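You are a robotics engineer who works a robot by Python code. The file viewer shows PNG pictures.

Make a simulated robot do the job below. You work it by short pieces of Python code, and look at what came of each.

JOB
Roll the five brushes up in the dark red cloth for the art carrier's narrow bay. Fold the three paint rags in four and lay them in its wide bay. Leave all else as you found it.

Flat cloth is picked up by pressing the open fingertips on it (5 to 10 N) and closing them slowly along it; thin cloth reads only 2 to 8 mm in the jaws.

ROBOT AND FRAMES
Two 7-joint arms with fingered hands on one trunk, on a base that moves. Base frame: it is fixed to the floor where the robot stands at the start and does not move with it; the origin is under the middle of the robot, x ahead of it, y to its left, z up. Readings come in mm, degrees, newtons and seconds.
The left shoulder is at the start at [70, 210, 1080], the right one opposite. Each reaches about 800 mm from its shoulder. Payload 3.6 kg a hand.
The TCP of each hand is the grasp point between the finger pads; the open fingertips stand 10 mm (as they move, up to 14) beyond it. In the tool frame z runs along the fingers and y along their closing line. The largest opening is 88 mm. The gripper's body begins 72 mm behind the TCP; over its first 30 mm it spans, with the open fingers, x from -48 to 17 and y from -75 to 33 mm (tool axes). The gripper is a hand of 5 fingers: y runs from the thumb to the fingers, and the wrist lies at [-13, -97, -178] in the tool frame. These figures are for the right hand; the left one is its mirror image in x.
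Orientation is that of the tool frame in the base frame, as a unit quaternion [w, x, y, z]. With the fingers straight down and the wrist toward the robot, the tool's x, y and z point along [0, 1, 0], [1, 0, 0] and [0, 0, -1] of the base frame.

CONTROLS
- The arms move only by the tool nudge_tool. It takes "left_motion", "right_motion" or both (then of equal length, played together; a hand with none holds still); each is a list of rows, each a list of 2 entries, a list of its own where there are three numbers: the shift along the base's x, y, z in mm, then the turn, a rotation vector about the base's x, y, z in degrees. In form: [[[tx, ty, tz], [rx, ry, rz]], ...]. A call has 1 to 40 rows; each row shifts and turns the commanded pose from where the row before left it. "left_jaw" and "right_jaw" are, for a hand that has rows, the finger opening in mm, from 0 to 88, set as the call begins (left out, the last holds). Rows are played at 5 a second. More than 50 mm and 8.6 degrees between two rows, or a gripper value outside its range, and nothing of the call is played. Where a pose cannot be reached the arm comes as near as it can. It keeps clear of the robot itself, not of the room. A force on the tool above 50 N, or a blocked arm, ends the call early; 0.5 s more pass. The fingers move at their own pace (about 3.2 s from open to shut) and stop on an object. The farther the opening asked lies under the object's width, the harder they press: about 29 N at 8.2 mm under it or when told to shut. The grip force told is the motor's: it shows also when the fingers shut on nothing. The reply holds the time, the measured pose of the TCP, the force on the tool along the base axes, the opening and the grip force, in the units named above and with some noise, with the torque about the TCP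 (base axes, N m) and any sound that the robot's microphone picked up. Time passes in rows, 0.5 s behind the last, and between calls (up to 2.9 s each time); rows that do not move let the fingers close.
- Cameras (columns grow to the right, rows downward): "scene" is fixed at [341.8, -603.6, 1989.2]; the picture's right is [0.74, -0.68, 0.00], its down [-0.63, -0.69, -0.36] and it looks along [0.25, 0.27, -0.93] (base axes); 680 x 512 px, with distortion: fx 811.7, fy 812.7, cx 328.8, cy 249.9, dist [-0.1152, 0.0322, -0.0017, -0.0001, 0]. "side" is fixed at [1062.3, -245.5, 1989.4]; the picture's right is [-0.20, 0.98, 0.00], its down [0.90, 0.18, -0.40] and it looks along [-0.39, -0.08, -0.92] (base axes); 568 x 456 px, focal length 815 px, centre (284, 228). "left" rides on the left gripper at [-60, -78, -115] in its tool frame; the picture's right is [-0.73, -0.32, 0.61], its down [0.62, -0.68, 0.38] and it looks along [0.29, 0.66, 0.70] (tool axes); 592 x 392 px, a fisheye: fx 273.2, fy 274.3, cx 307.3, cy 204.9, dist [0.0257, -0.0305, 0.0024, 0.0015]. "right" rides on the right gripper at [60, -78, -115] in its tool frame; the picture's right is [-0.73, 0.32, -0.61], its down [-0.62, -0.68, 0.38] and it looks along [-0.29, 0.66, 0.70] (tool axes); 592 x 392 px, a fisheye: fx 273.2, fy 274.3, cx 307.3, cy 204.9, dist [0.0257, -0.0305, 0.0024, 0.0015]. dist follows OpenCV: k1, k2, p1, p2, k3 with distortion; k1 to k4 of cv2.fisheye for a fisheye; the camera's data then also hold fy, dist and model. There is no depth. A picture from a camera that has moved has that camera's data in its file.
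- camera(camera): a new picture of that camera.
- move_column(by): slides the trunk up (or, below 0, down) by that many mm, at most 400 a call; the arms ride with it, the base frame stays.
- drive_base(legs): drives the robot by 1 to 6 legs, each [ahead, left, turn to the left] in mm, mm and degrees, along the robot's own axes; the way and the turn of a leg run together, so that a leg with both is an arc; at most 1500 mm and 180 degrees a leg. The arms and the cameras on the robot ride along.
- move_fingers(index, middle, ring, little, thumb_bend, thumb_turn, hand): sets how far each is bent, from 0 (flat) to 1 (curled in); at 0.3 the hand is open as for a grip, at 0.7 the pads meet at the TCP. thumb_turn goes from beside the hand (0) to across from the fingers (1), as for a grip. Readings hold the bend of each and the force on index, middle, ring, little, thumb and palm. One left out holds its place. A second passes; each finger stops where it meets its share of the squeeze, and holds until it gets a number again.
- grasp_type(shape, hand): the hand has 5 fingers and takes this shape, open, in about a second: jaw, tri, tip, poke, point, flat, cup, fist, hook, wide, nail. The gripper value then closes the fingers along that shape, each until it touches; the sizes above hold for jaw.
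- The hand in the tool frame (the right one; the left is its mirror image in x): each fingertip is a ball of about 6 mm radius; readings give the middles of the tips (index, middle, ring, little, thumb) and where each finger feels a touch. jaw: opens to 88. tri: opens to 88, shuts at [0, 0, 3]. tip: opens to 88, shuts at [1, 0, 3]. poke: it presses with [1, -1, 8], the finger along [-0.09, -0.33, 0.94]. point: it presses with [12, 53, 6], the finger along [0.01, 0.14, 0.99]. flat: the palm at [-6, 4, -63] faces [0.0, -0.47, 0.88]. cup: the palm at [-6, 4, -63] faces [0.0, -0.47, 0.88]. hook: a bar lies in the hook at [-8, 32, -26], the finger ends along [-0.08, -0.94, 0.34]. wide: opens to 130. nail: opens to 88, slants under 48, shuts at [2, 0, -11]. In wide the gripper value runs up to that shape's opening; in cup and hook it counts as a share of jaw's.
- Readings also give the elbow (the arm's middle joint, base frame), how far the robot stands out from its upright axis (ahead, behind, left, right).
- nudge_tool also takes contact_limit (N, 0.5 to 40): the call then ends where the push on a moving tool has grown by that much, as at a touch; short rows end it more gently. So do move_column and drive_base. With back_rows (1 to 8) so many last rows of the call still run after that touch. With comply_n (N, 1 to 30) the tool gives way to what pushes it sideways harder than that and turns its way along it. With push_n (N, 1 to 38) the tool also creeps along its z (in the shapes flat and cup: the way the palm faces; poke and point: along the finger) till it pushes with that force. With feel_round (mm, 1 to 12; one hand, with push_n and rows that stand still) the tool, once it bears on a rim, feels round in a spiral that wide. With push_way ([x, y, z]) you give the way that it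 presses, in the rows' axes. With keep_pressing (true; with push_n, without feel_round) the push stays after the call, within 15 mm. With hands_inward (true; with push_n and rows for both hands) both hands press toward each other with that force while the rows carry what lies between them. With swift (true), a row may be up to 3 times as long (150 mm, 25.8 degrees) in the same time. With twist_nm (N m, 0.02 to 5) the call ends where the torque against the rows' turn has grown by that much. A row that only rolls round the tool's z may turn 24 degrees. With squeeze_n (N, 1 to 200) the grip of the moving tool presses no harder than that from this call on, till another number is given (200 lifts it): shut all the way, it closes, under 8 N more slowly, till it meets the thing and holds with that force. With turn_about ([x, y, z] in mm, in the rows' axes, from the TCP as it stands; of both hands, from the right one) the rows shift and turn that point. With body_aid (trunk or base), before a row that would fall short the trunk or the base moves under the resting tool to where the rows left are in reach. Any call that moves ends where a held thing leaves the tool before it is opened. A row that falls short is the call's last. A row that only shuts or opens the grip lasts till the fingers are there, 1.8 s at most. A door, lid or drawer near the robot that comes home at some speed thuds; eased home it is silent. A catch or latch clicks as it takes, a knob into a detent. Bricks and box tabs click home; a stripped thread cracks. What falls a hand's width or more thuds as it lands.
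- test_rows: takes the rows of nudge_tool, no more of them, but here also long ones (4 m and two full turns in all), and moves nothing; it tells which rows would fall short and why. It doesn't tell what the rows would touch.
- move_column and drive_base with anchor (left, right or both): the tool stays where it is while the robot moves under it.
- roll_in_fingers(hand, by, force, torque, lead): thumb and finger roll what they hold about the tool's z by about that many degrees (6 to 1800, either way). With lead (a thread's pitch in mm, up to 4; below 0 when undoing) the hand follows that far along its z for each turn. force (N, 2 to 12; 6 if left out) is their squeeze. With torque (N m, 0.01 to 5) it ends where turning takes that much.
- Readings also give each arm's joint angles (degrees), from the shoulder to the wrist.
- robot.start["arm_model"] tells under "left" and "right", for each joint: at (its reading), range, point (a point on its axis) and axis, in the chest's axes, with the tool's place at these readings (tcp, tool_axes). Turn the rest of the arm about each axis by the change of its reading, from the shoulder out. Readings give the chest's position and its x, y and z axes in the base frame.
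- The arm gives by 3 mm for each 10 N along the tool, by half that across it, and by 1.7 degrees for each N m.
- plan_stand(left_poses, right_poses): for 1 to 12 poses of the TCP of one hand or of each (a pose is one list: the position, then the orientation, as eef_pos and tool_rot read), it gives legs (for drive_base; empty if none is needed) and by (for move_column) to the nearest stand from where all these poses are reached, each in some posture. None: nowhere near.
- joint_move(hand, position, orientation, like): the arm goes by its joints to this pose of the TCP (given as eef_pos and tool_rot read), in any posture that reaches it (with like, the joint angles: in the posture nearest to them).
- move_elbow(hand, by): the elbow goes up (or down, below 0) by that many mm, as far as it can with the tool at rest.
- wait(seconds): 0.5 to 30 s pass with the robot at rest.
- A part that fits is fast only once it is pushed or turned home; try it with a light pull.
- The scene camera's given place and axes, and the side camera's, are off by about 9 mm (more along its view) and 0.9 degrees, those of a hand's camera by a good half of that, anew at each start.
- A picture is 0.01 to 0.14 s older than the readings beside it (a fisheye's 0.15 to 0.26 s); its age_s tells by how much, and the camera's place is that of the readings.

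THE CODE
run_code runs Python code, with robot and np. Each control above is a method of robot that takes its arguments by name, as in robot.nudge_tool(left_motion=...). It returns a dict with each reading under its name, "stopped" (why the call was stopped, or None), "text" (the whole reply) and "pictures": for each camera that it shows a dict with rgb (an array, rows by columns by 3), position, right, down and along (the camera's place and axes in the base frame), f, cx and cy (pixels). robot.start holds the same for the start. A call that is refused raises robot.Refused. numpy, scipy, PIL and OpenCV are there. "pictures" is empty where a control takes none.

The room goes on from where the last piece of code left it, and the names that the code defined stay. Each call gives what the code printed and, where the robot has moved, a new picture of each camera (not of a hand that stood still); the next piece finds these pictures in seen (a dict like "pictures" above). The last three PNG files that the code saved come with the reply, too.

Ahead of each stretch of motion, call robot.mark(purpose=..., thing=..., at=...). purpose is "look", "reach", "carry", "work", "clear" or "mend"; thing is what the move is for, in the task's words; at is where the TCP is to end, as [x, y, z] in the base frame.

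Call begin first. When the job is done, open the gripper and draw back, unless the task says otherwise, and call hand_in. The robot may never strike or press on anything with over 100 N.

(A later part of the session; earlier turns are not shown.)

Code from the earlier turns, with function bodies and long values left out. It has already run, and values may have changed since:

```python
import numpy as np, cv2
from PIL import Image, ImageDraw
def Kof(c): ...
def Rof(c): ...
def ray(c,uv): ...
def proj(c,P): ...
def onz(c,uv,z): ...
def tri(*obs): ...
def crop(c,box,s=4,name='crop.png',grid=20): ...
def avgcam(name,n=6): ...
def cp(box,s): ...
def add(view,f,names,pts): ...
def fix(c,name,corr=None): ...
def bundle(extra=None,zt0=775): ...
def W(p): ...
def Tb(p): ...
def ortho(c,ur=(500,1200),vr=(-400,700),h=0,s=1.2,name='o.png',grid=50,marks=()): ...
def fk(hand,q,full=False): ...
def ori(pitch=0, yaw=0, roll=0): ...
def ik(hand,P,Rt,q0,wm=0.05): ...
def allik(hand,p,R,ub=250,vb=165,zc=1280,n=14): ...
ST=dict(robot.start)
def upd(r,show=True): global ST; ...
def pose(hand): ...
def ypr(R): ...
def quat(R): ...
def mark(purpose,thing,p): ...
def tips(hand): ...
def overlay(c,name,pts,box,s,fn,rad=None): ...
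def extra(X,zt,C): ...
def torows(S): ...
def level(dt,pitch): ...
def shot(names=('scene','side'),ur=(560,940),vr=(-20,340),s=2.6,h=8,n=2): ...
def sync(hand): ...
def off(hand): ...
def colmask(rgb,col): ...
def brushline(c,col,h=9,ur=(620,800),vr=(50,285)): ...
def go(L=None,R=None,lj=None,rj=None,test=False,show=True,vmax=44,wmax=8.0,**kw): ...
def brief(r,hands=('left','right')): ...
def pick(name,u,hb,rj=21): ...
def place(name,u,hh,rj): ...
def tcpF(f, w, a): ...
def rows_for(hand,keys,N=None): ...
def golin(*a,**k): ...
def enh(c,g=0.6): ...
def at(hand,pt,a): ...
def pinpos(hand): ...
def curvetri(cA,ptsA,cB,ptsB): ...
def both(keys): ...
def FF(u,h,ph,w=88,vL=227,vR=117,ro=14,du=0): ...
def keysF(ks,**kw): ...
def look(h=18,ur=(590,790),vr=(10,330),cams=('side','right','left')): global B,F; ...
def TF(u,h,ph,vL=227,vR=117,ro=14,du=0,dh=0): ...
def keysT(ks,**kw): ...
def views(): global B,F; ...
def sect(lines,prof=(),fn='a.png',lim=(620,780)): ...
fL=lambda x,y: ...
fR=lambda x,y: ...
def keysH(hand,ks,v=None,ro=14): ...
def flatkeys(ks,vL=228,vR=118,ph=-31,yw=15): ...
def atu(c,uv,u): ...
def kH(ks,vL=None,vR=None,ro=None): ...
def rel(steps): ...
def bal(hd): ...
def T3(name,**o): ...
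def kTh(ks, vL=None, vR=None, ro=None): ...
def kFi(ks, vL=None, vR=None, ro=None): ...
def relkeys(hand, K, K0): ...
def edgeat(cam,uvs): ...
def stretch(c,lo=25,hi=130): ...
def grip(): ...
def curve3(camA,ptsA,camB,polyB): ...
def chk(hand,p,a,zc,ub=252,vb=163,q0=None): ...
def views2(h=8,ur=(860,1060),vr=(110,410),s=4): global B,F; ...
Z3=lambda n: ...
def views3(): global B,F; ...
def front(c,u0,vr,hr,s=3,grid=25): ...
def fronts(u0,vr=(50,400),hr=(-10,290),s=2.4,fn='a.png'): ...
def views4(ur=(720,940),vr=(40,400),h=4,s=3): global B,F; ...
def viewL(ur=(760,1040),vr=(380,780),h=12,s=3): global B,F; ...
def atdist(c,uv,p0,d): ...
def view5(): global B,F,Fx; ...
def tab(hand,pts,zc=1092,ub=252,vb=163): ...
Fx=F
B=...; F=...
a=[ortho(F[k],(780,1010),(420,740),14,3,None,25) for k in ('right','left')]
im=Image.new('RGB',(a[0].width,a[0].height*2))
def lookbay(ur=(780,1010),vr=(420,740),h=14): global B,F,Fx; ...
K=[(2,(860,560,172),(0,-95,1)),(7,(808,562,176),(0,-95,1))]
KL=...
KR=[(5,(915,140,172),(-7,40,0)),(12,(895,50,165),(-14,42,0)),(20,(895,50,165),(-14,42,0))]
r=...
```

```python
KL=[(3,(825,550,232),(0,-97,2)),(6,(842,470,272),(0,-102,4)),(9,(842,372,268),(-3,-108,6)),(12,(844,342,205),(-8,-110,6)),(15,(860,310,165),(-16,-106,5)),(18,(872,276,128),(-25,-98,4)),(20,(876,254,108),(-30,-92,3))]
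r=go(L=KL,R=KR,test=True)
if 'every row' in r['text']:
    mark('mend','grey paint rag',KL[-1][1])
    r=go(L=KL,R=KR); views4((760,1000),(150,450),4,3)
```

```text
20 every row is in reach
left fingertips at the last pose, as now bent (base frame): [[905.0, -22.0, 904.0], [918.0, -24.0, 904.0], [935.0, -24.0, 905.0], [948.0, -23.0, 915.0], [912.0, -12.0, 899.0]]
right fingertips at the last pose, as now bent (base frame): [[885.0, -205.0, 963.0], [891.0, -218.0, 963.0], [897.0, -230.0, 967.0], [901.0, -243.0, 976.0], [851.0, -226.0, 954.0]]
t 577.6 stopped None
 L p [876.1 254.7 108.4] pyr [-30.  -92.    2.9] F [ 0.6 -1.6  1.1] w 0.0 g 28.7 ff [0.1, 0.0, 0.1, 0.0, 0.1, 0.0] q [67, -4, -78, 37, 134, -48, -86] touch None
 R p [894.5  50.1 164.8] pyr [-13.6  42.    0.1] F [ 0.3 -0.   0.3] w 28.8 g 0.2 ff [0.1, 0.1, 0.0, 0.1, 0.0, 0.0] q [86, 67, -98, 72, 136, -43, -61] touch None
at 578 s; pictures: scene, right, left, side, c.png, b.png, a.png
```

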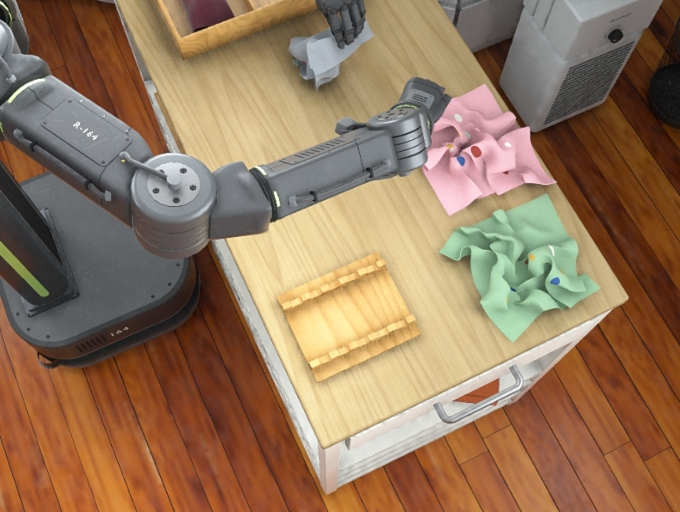

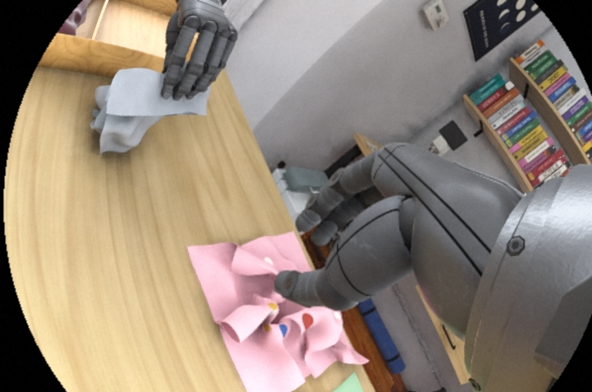

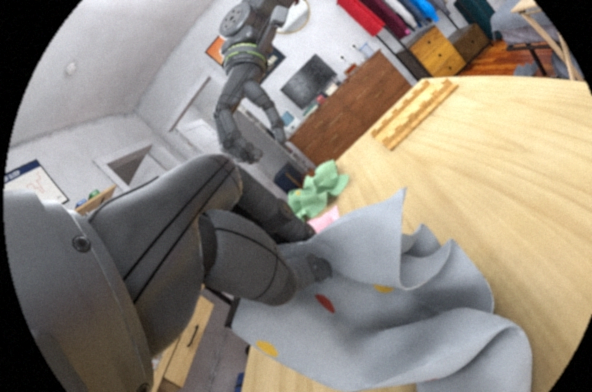

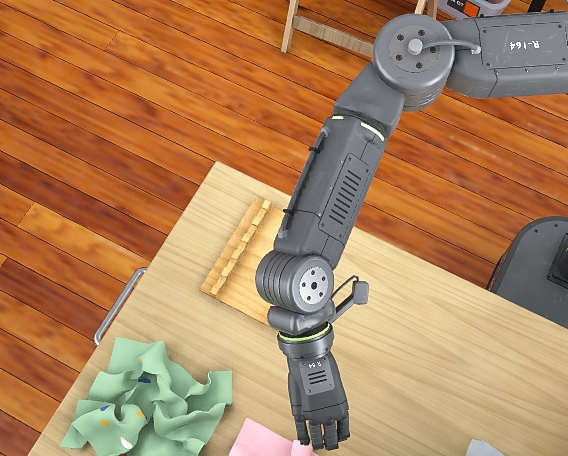

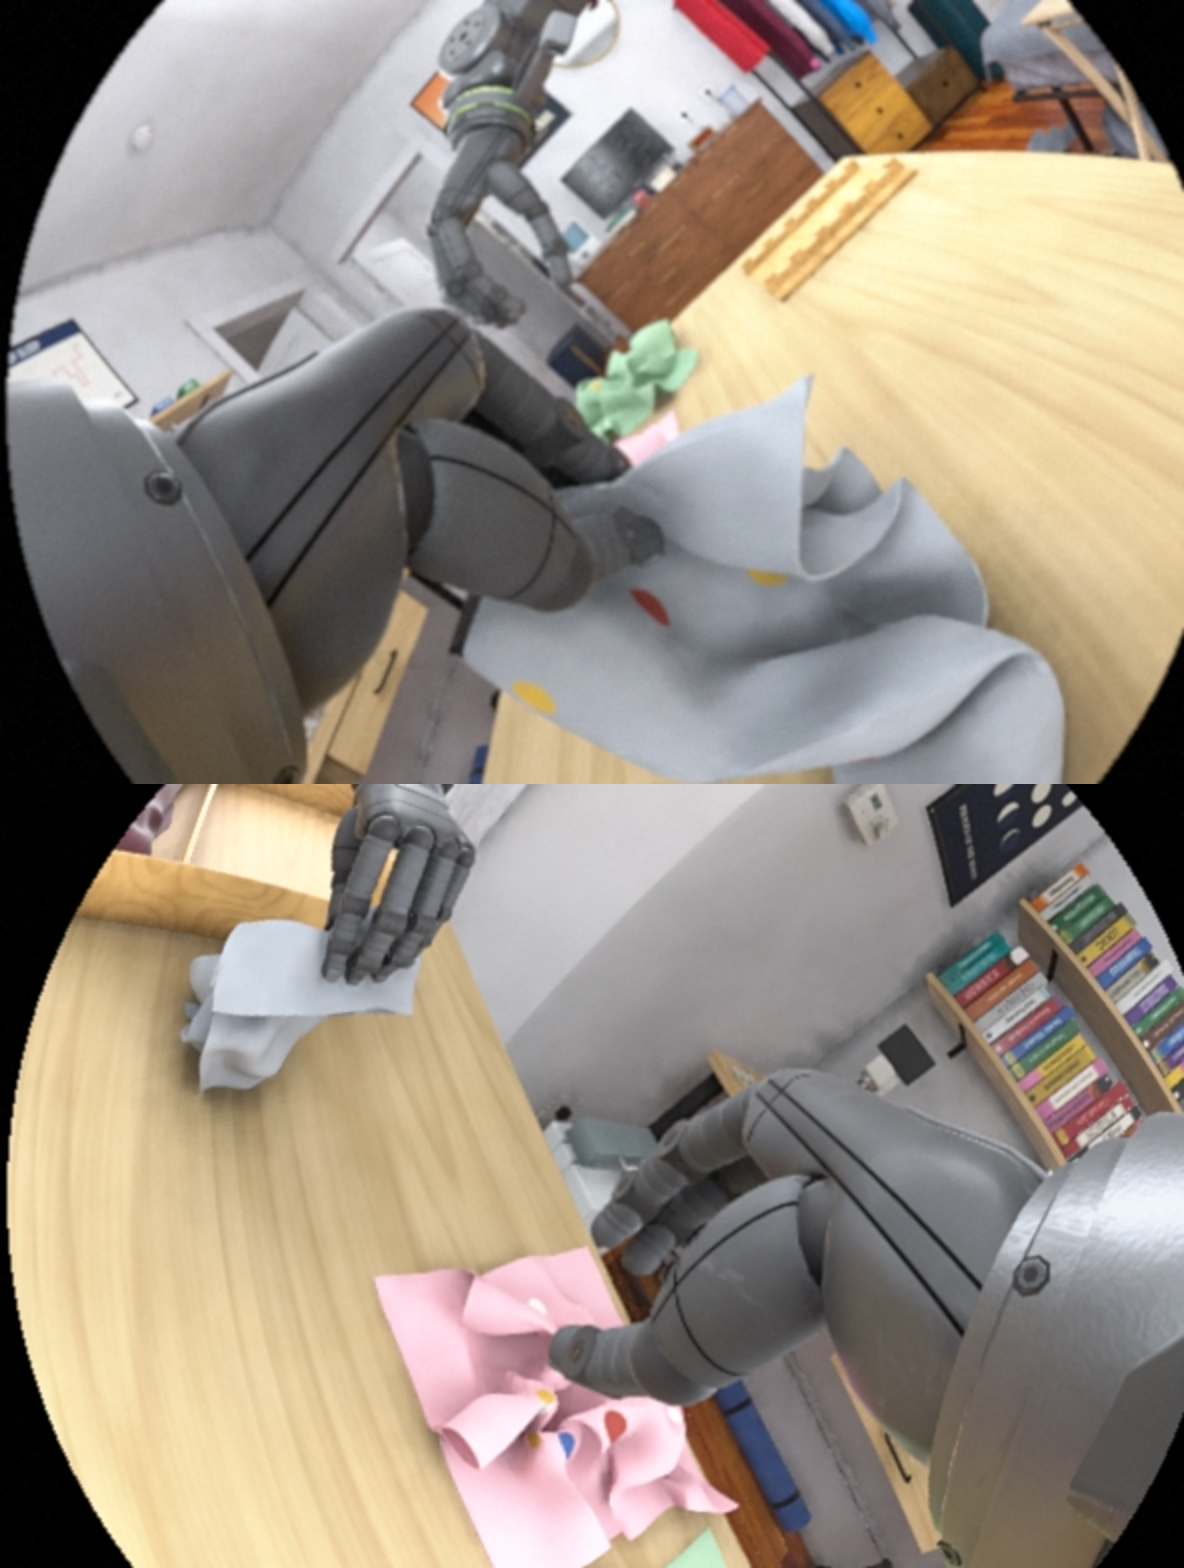

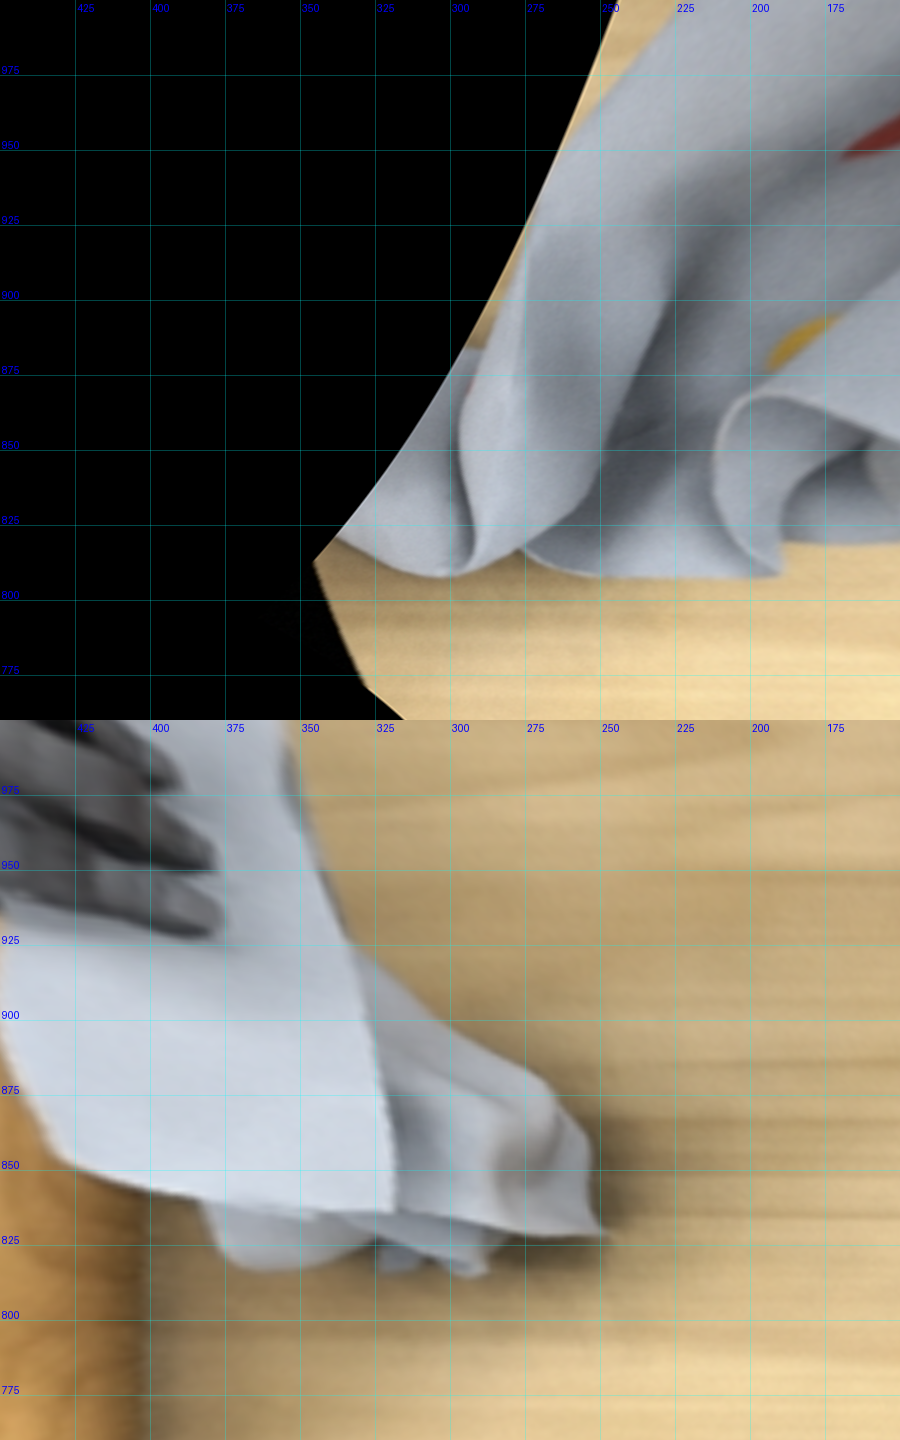

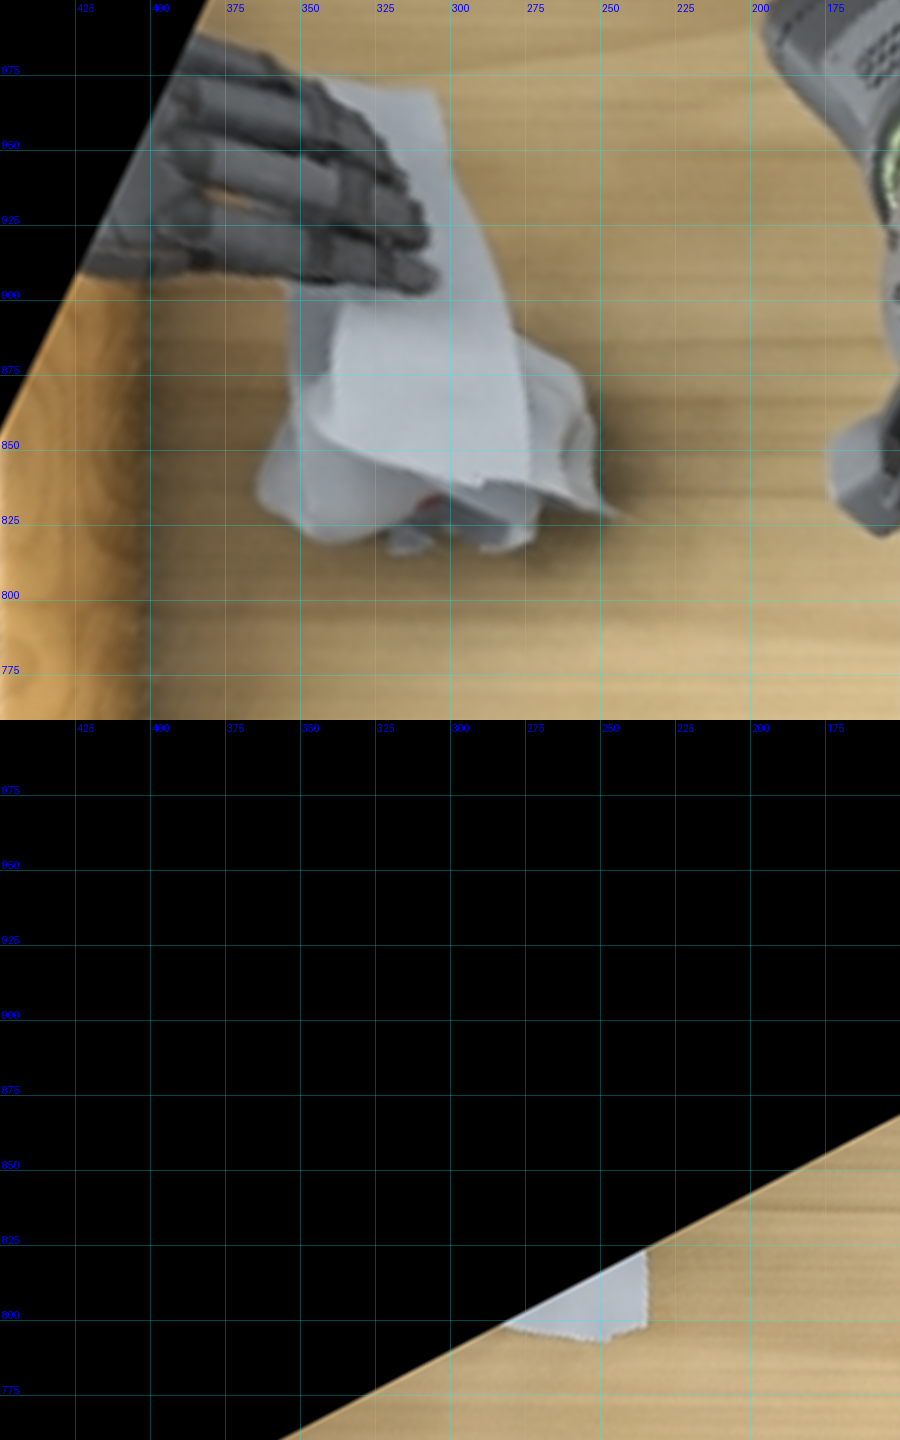

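```python
mark('mend','grey paint rag',(840,70,92))
K=[(3,(842,243,92),(-30,-92,3))]
r=go(L=K,test=True)
if 'every row' in r['text']:
    r=go(L=K)
    r=robot.drive_base(legs=[[0,-175,0]]); upd(r); sync('left'); sync('right'); print(Tb(ST['chest position']))
    views4((740,980),(20,340),4,3)
```

```text
3 every row is in reach
left fingertips at the last pose, as now bent (base frame): [[869.0, -23.0, 887.0], [883.0, -25.0, 888.0], [900.0, -24.0, 889.0], [912.0, -24.0, 899.0], [876.0, -12.0, 883.0]]
t 579.5 stopped None
 L p [842.3 244.4  92.5] pyr [-30.  -92.    2.9] F [ 0.5 -1.6  0.9] w 0.0 g 28.4 ff [0.1, 0.1, 0.0, 0.0, 0.0, 0.0] q [66, 0, -85, 50, 136, -38, -82] touch None
t 581.8 stopped None
 L p [842.4  69.7  92.9] pyr [-30.  -92.    2.9] F [ 0.5 -1.3  1.1] w 0.0 g 29.9 ff [0.0, 0.0, 0.1, 0.0, 0.0, 0.0] q [66, 0, -85, 50, 136, -38, -82] touch None
 R p [ 893.9 -124.5  165.7] pyr [-14.   42.    0.3] F [-0.3 -0.3 -0.2] w 28.8 g 0.1 ff [0.0, 0.1, 0.0, 0.1, 0.1, 0.0] q [86, 67, -98, 72, 136, -43, -61] touch None
[300.9 261.9 390.9]
at 582 s; pictures: scene, right, left, side, c.png, b.png, a.png
```

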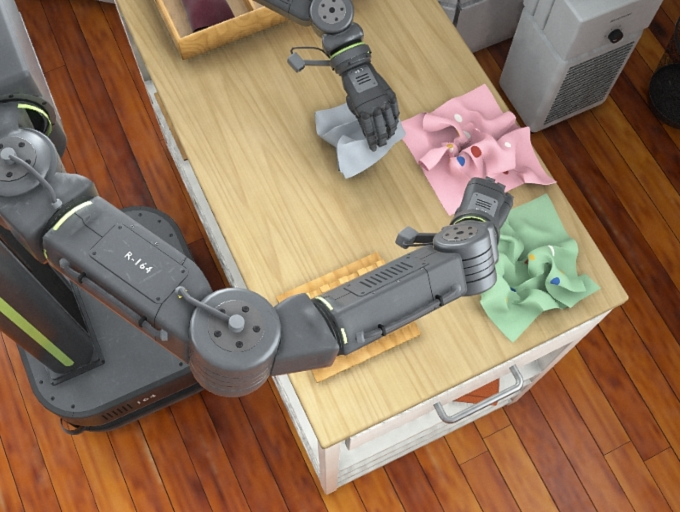

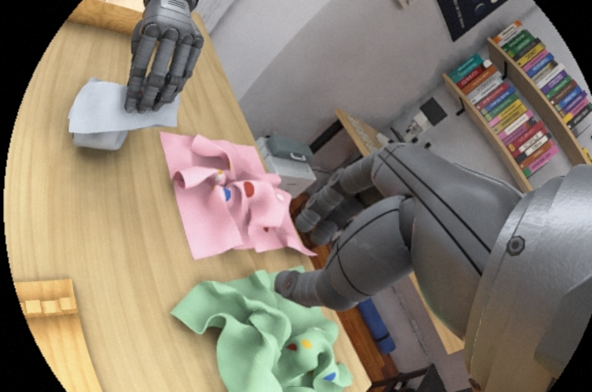

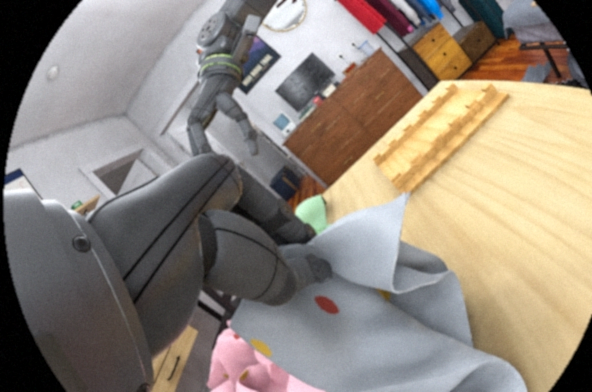

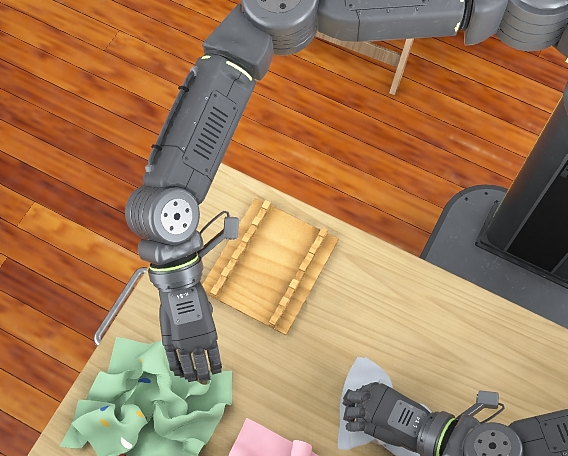

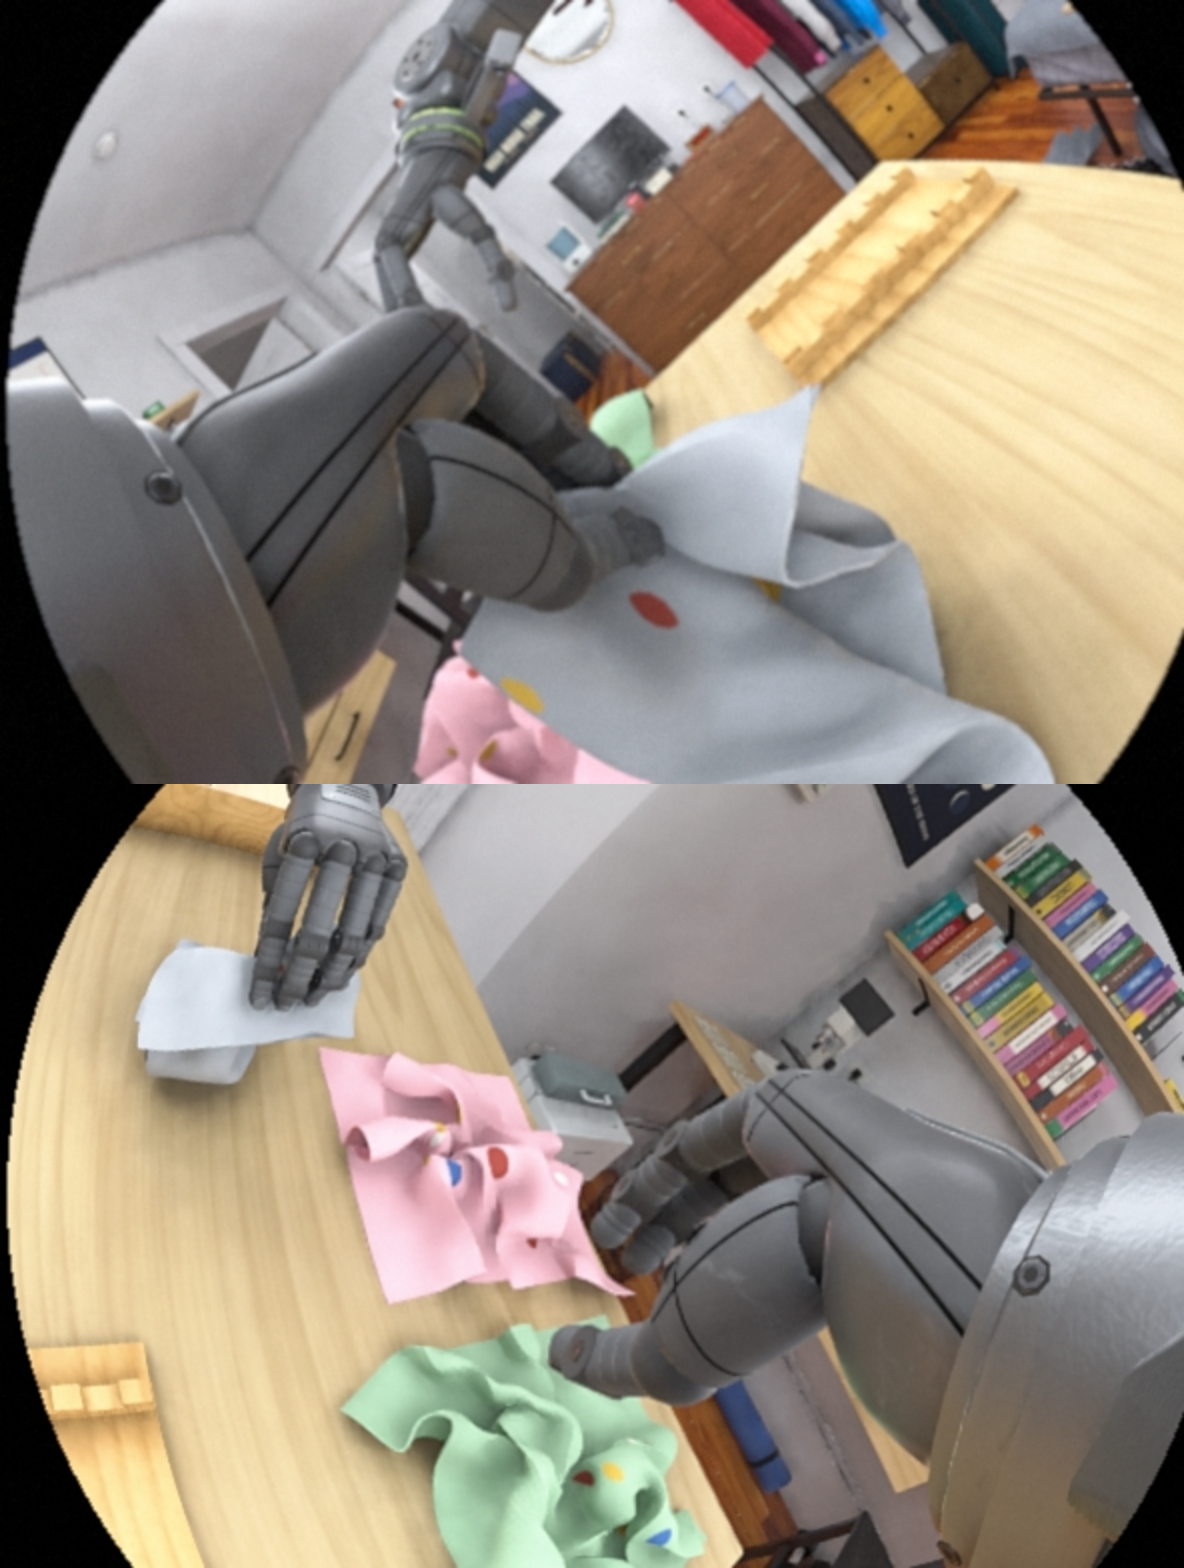

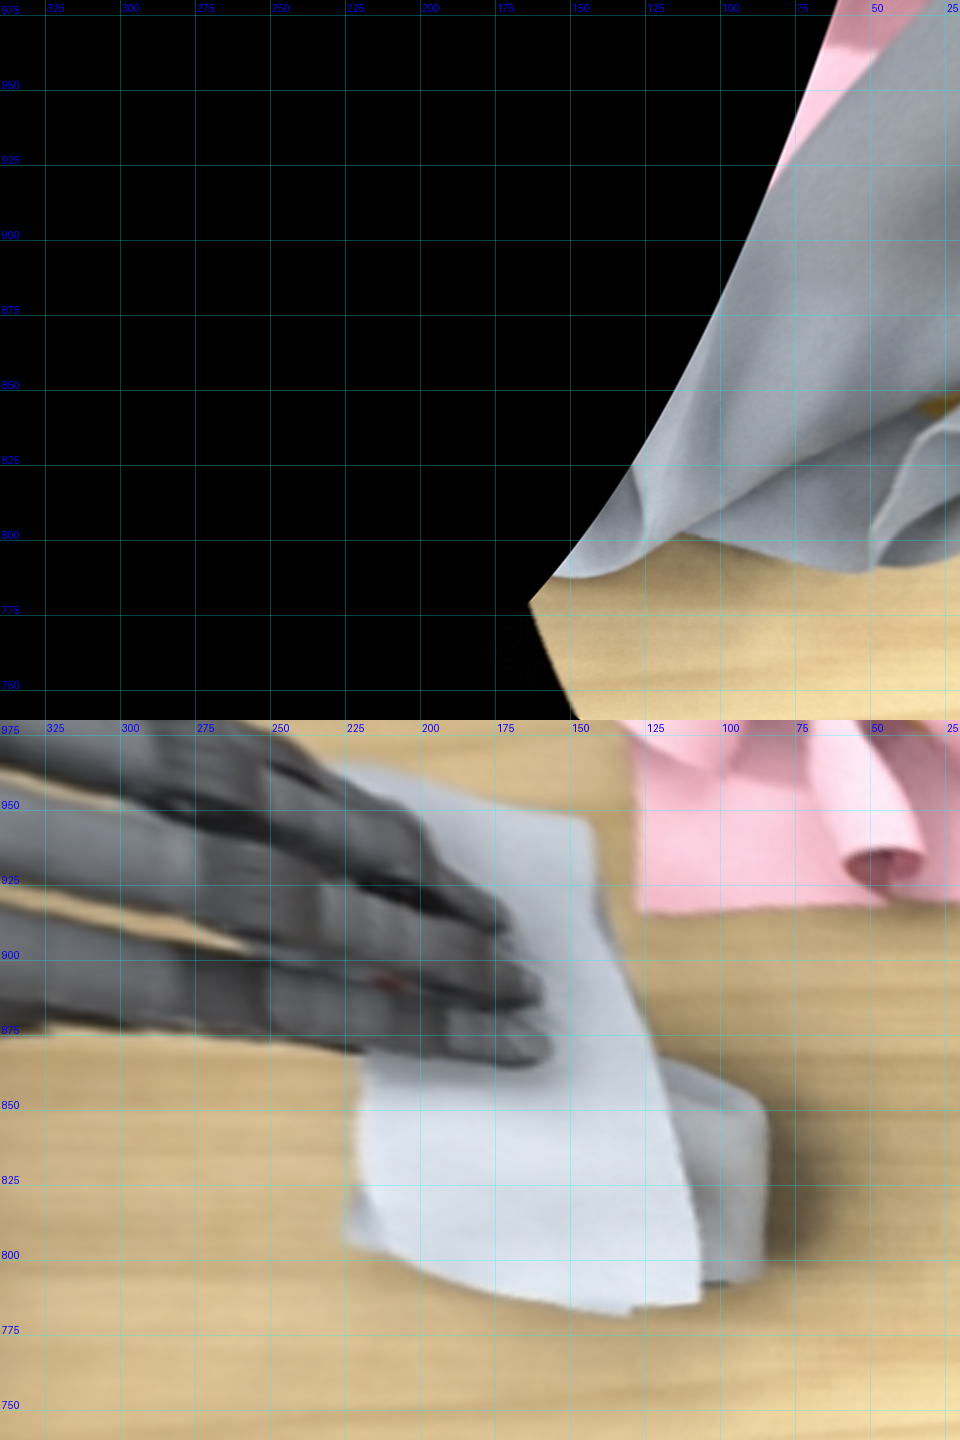

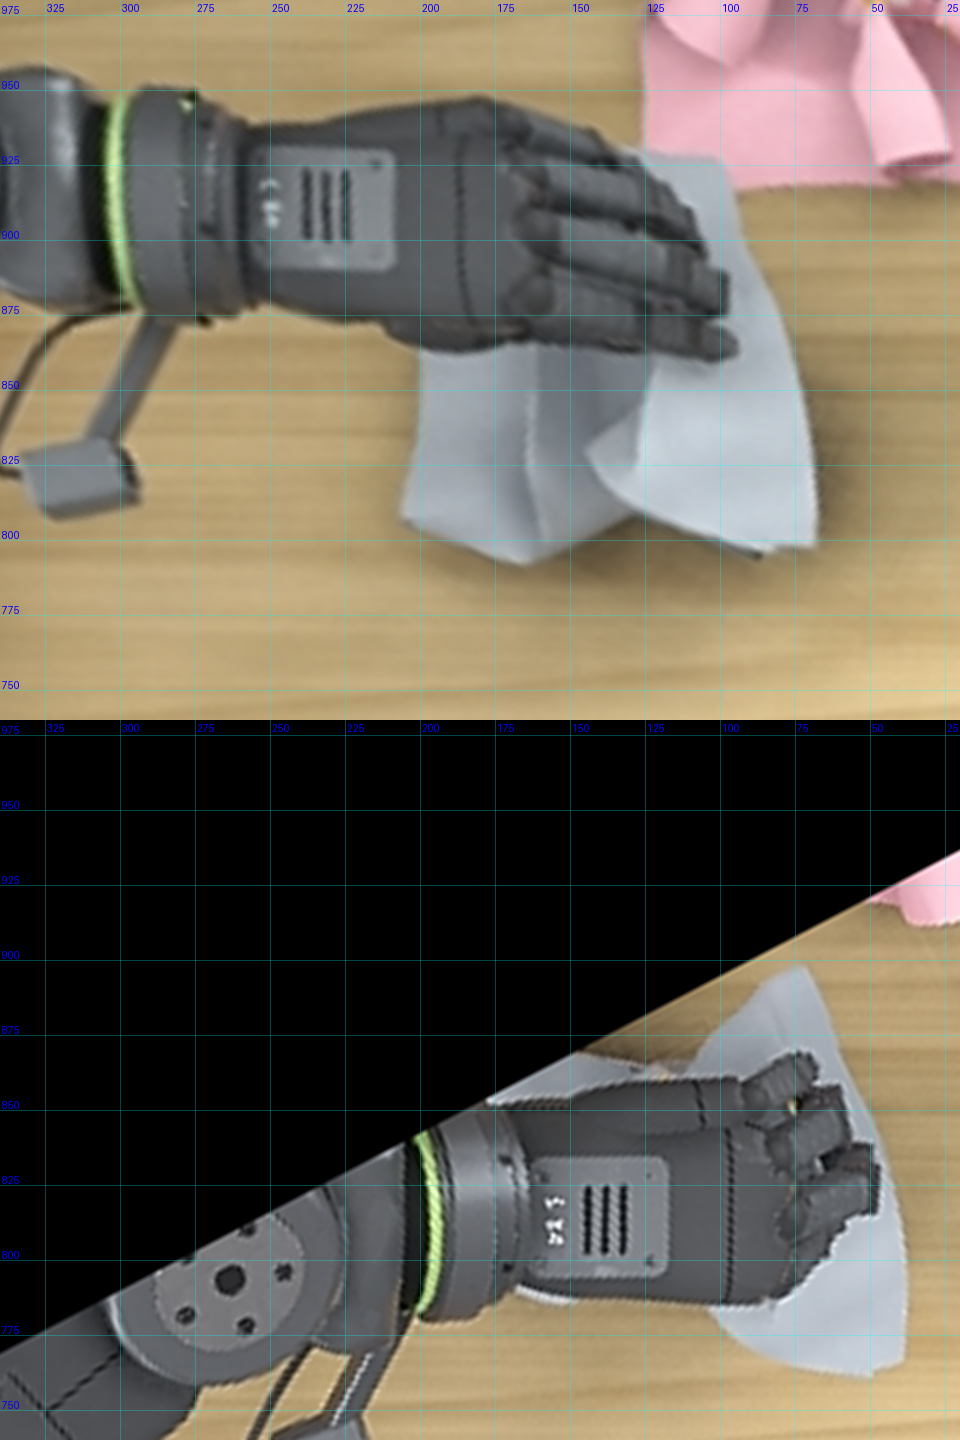

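```python
def scan(hand,P,ub,vb,zc,q0):
    out=[]
    for p,a in P:
        q,e,mg=chk(hand,p,a,zc,ub,vb,np.array(q0,float)); out.append((round(e),round(mg),round(q[3])))
    return out
qL=[89,20,-96,60,126,-66,-70]; qR=[89,20,-96,60,126,-66,-70]
PL=[((822,30,17),(0,-90,0)),((878,30,17),(0,-90,0)),((878,60,230),(0,-90,0)),((878,60,270),(0,-90,0))]
PR=[((767,30,17),(0,90,0)),((767,60,230),(0,90,0)),((767,60,270),(0,90,0)),((767,30,17),(0,70,0))]
for vb in (40,80,120):
    print(vb,scan('left',PL,300,vb,1190,qL),scan('right',PR,300,vb,1190,qR))
PL=[((940,480,270),(0,-90,8)),((940,570,210),(0,-90,8)),((940,715,85),(0,-90,8)),((940,640,50),(0,-90,8))]
PR=[((830,480,270),(0,90,0)),((830,570,210),(0,90,0)),((830,715,85),(0,90,0)),((830,640,50),(0,90,0))]
for vb in (480,540,600):
    print(vb,scan('left',PL,300,vb,1190,qL),scan('right',PR,300,vb,1190,qR))
print(ori(0,-90,8).round(2), ori(0,90,8).round(2))
```

```text
40 [(0, 29, 70), (0, 24, 46), (0, 16, 67), (0, 14, 66)] [(0, 32, 89), (0, 26, 99), (0, 24, 98), (0, 39, 97)]
80 [(0, 31, 66), (0, 24, 39), (0, 17, 63), (0, 14, 62)] [(0, 32, 91), (0, 25, 102), (0, 22, 101), (0, 36, 99)]
120 [(0, 30, 60), (0, 15, 27), (0, 17, 58), (0, 14, 57)] [(0, 31, 92), (0, 23, 104), (0, 21, 103), (0, 38, 100)]
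480 [(0, 13, 46), (0, 15, 54), (0, 10, 36), (0, 16, 37)] [(0, 19, 82), (0, 23, 73), (4, 0, 25), (0, 18, 47)]
540 [(0, 12, 34), (0, 16, 50), (0, 15, 43), (0, 19, 39)] [(0, 17, 85), (0, 23, 80), (0, 16, 48), (0, 30, 61)]
600 [(6, 6, 11), (0, 16, 43), (0, 18, 45), (0, 21, 35)] [(0, 14, 86), (0, 21, 85), (0, 29, 62), (0, 28, 69)]
[[ 1.   0.   0.1]
 [ 0.  -1.   0. ]
 [ 0.1  0.  -1. ]] [[-1.   0.  -0.1]
 [ 0.   1.   0. ]
 [ 0.1  0.  -1. ]]
at 582 s; pictures: none, as the robot has not moved
```

```python
mark('mend','grey paint rag',(822,25,19))
r=robot.drive_base(legs=[[0,-142,0]],anchor='both'); upd(r); sync('left'); sync('right'); print(Tb(ST['chest position']))
KL=[(4,(832,45,62),(-16,-91,1.5)),(8,(823,24,28),(-3,-90,0)),(10,(822,20,20),(0,-90,0))]
KR=[(5,(830,-110,135),(-8,65,0)),(10,(772,-85,105),(-4,86,0))]
r=go(L=KL,R=KR,test=True)
if 'every row' in r['text']:
    r=go(L=KL,R=KR,rj=44); views4((720,960),(-60,260),4,3)
```

```text
t 585.4 stopped None
 L p [841.9  69.5  93.5] pyr [-30.1 -92.    2.9] F [ 0.5 -2.   0.6] w 0.0 g 29.3 ff [0.1, 0.0, 0.0, 0.1, 0.1, 0.1] q [64, 24, -81, 70, 136, -43, -84] touch None
 R p [ 894.1 -124.1  165.4] pyr [-14.   42.    0.3] F [-0.5 -0.6 -0.1] w 28.8 g 0.1 ff [0.0, 0.0, 0.0, 0.0, 0.0, 0.1] q [96, 60, -111, 92, 114, -25, -27] touch None
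[300.9 120.8 389.4]
10 every row is in reach
left fingertips at the last pose, as now bent (base frame): [[784.0, -230.0, 811.0], [797.0, -232.0, 813.0], [813.0, -232.0, 816.0], [825.0, -237.0, 826.0], [790.0, -219.0, 814.0]]
right fingertips at the last pose, as now bent (base frame): [[714.0, -290.0, 900.0], [727.0, -295.0, 900.0], [741.0, -300.0, 903.0], [753.0, -304.0, 913.0], [704.0, -330.0, 898.0]]
t 588.0 stopped None
 L p [821.9  19.6  20.5] pyr [ -0.  -90.1  -0.2] F [0.5 0.7 1.8] w 0.0 g 28.7 ff [0.1, 0.1, 0.1, 0.0, 0.0, 0.1] q [77, 5, -108, 61, 119, -39, -51] touch None
 R p [771.8 -85.9 104.8] pyr [-4.  86.1  0. ] F [ 0.9 -0.6 -0.1] w 43.0 g 0.1 ff [0.0, 0.0, 0.0, 0.0, 0.0, 0.0] q [85, 61, -104, 98, 124, -50, -68] touch None
at 588 s; pictures: scene, right, left, side, c.png, b.png, a.png
```

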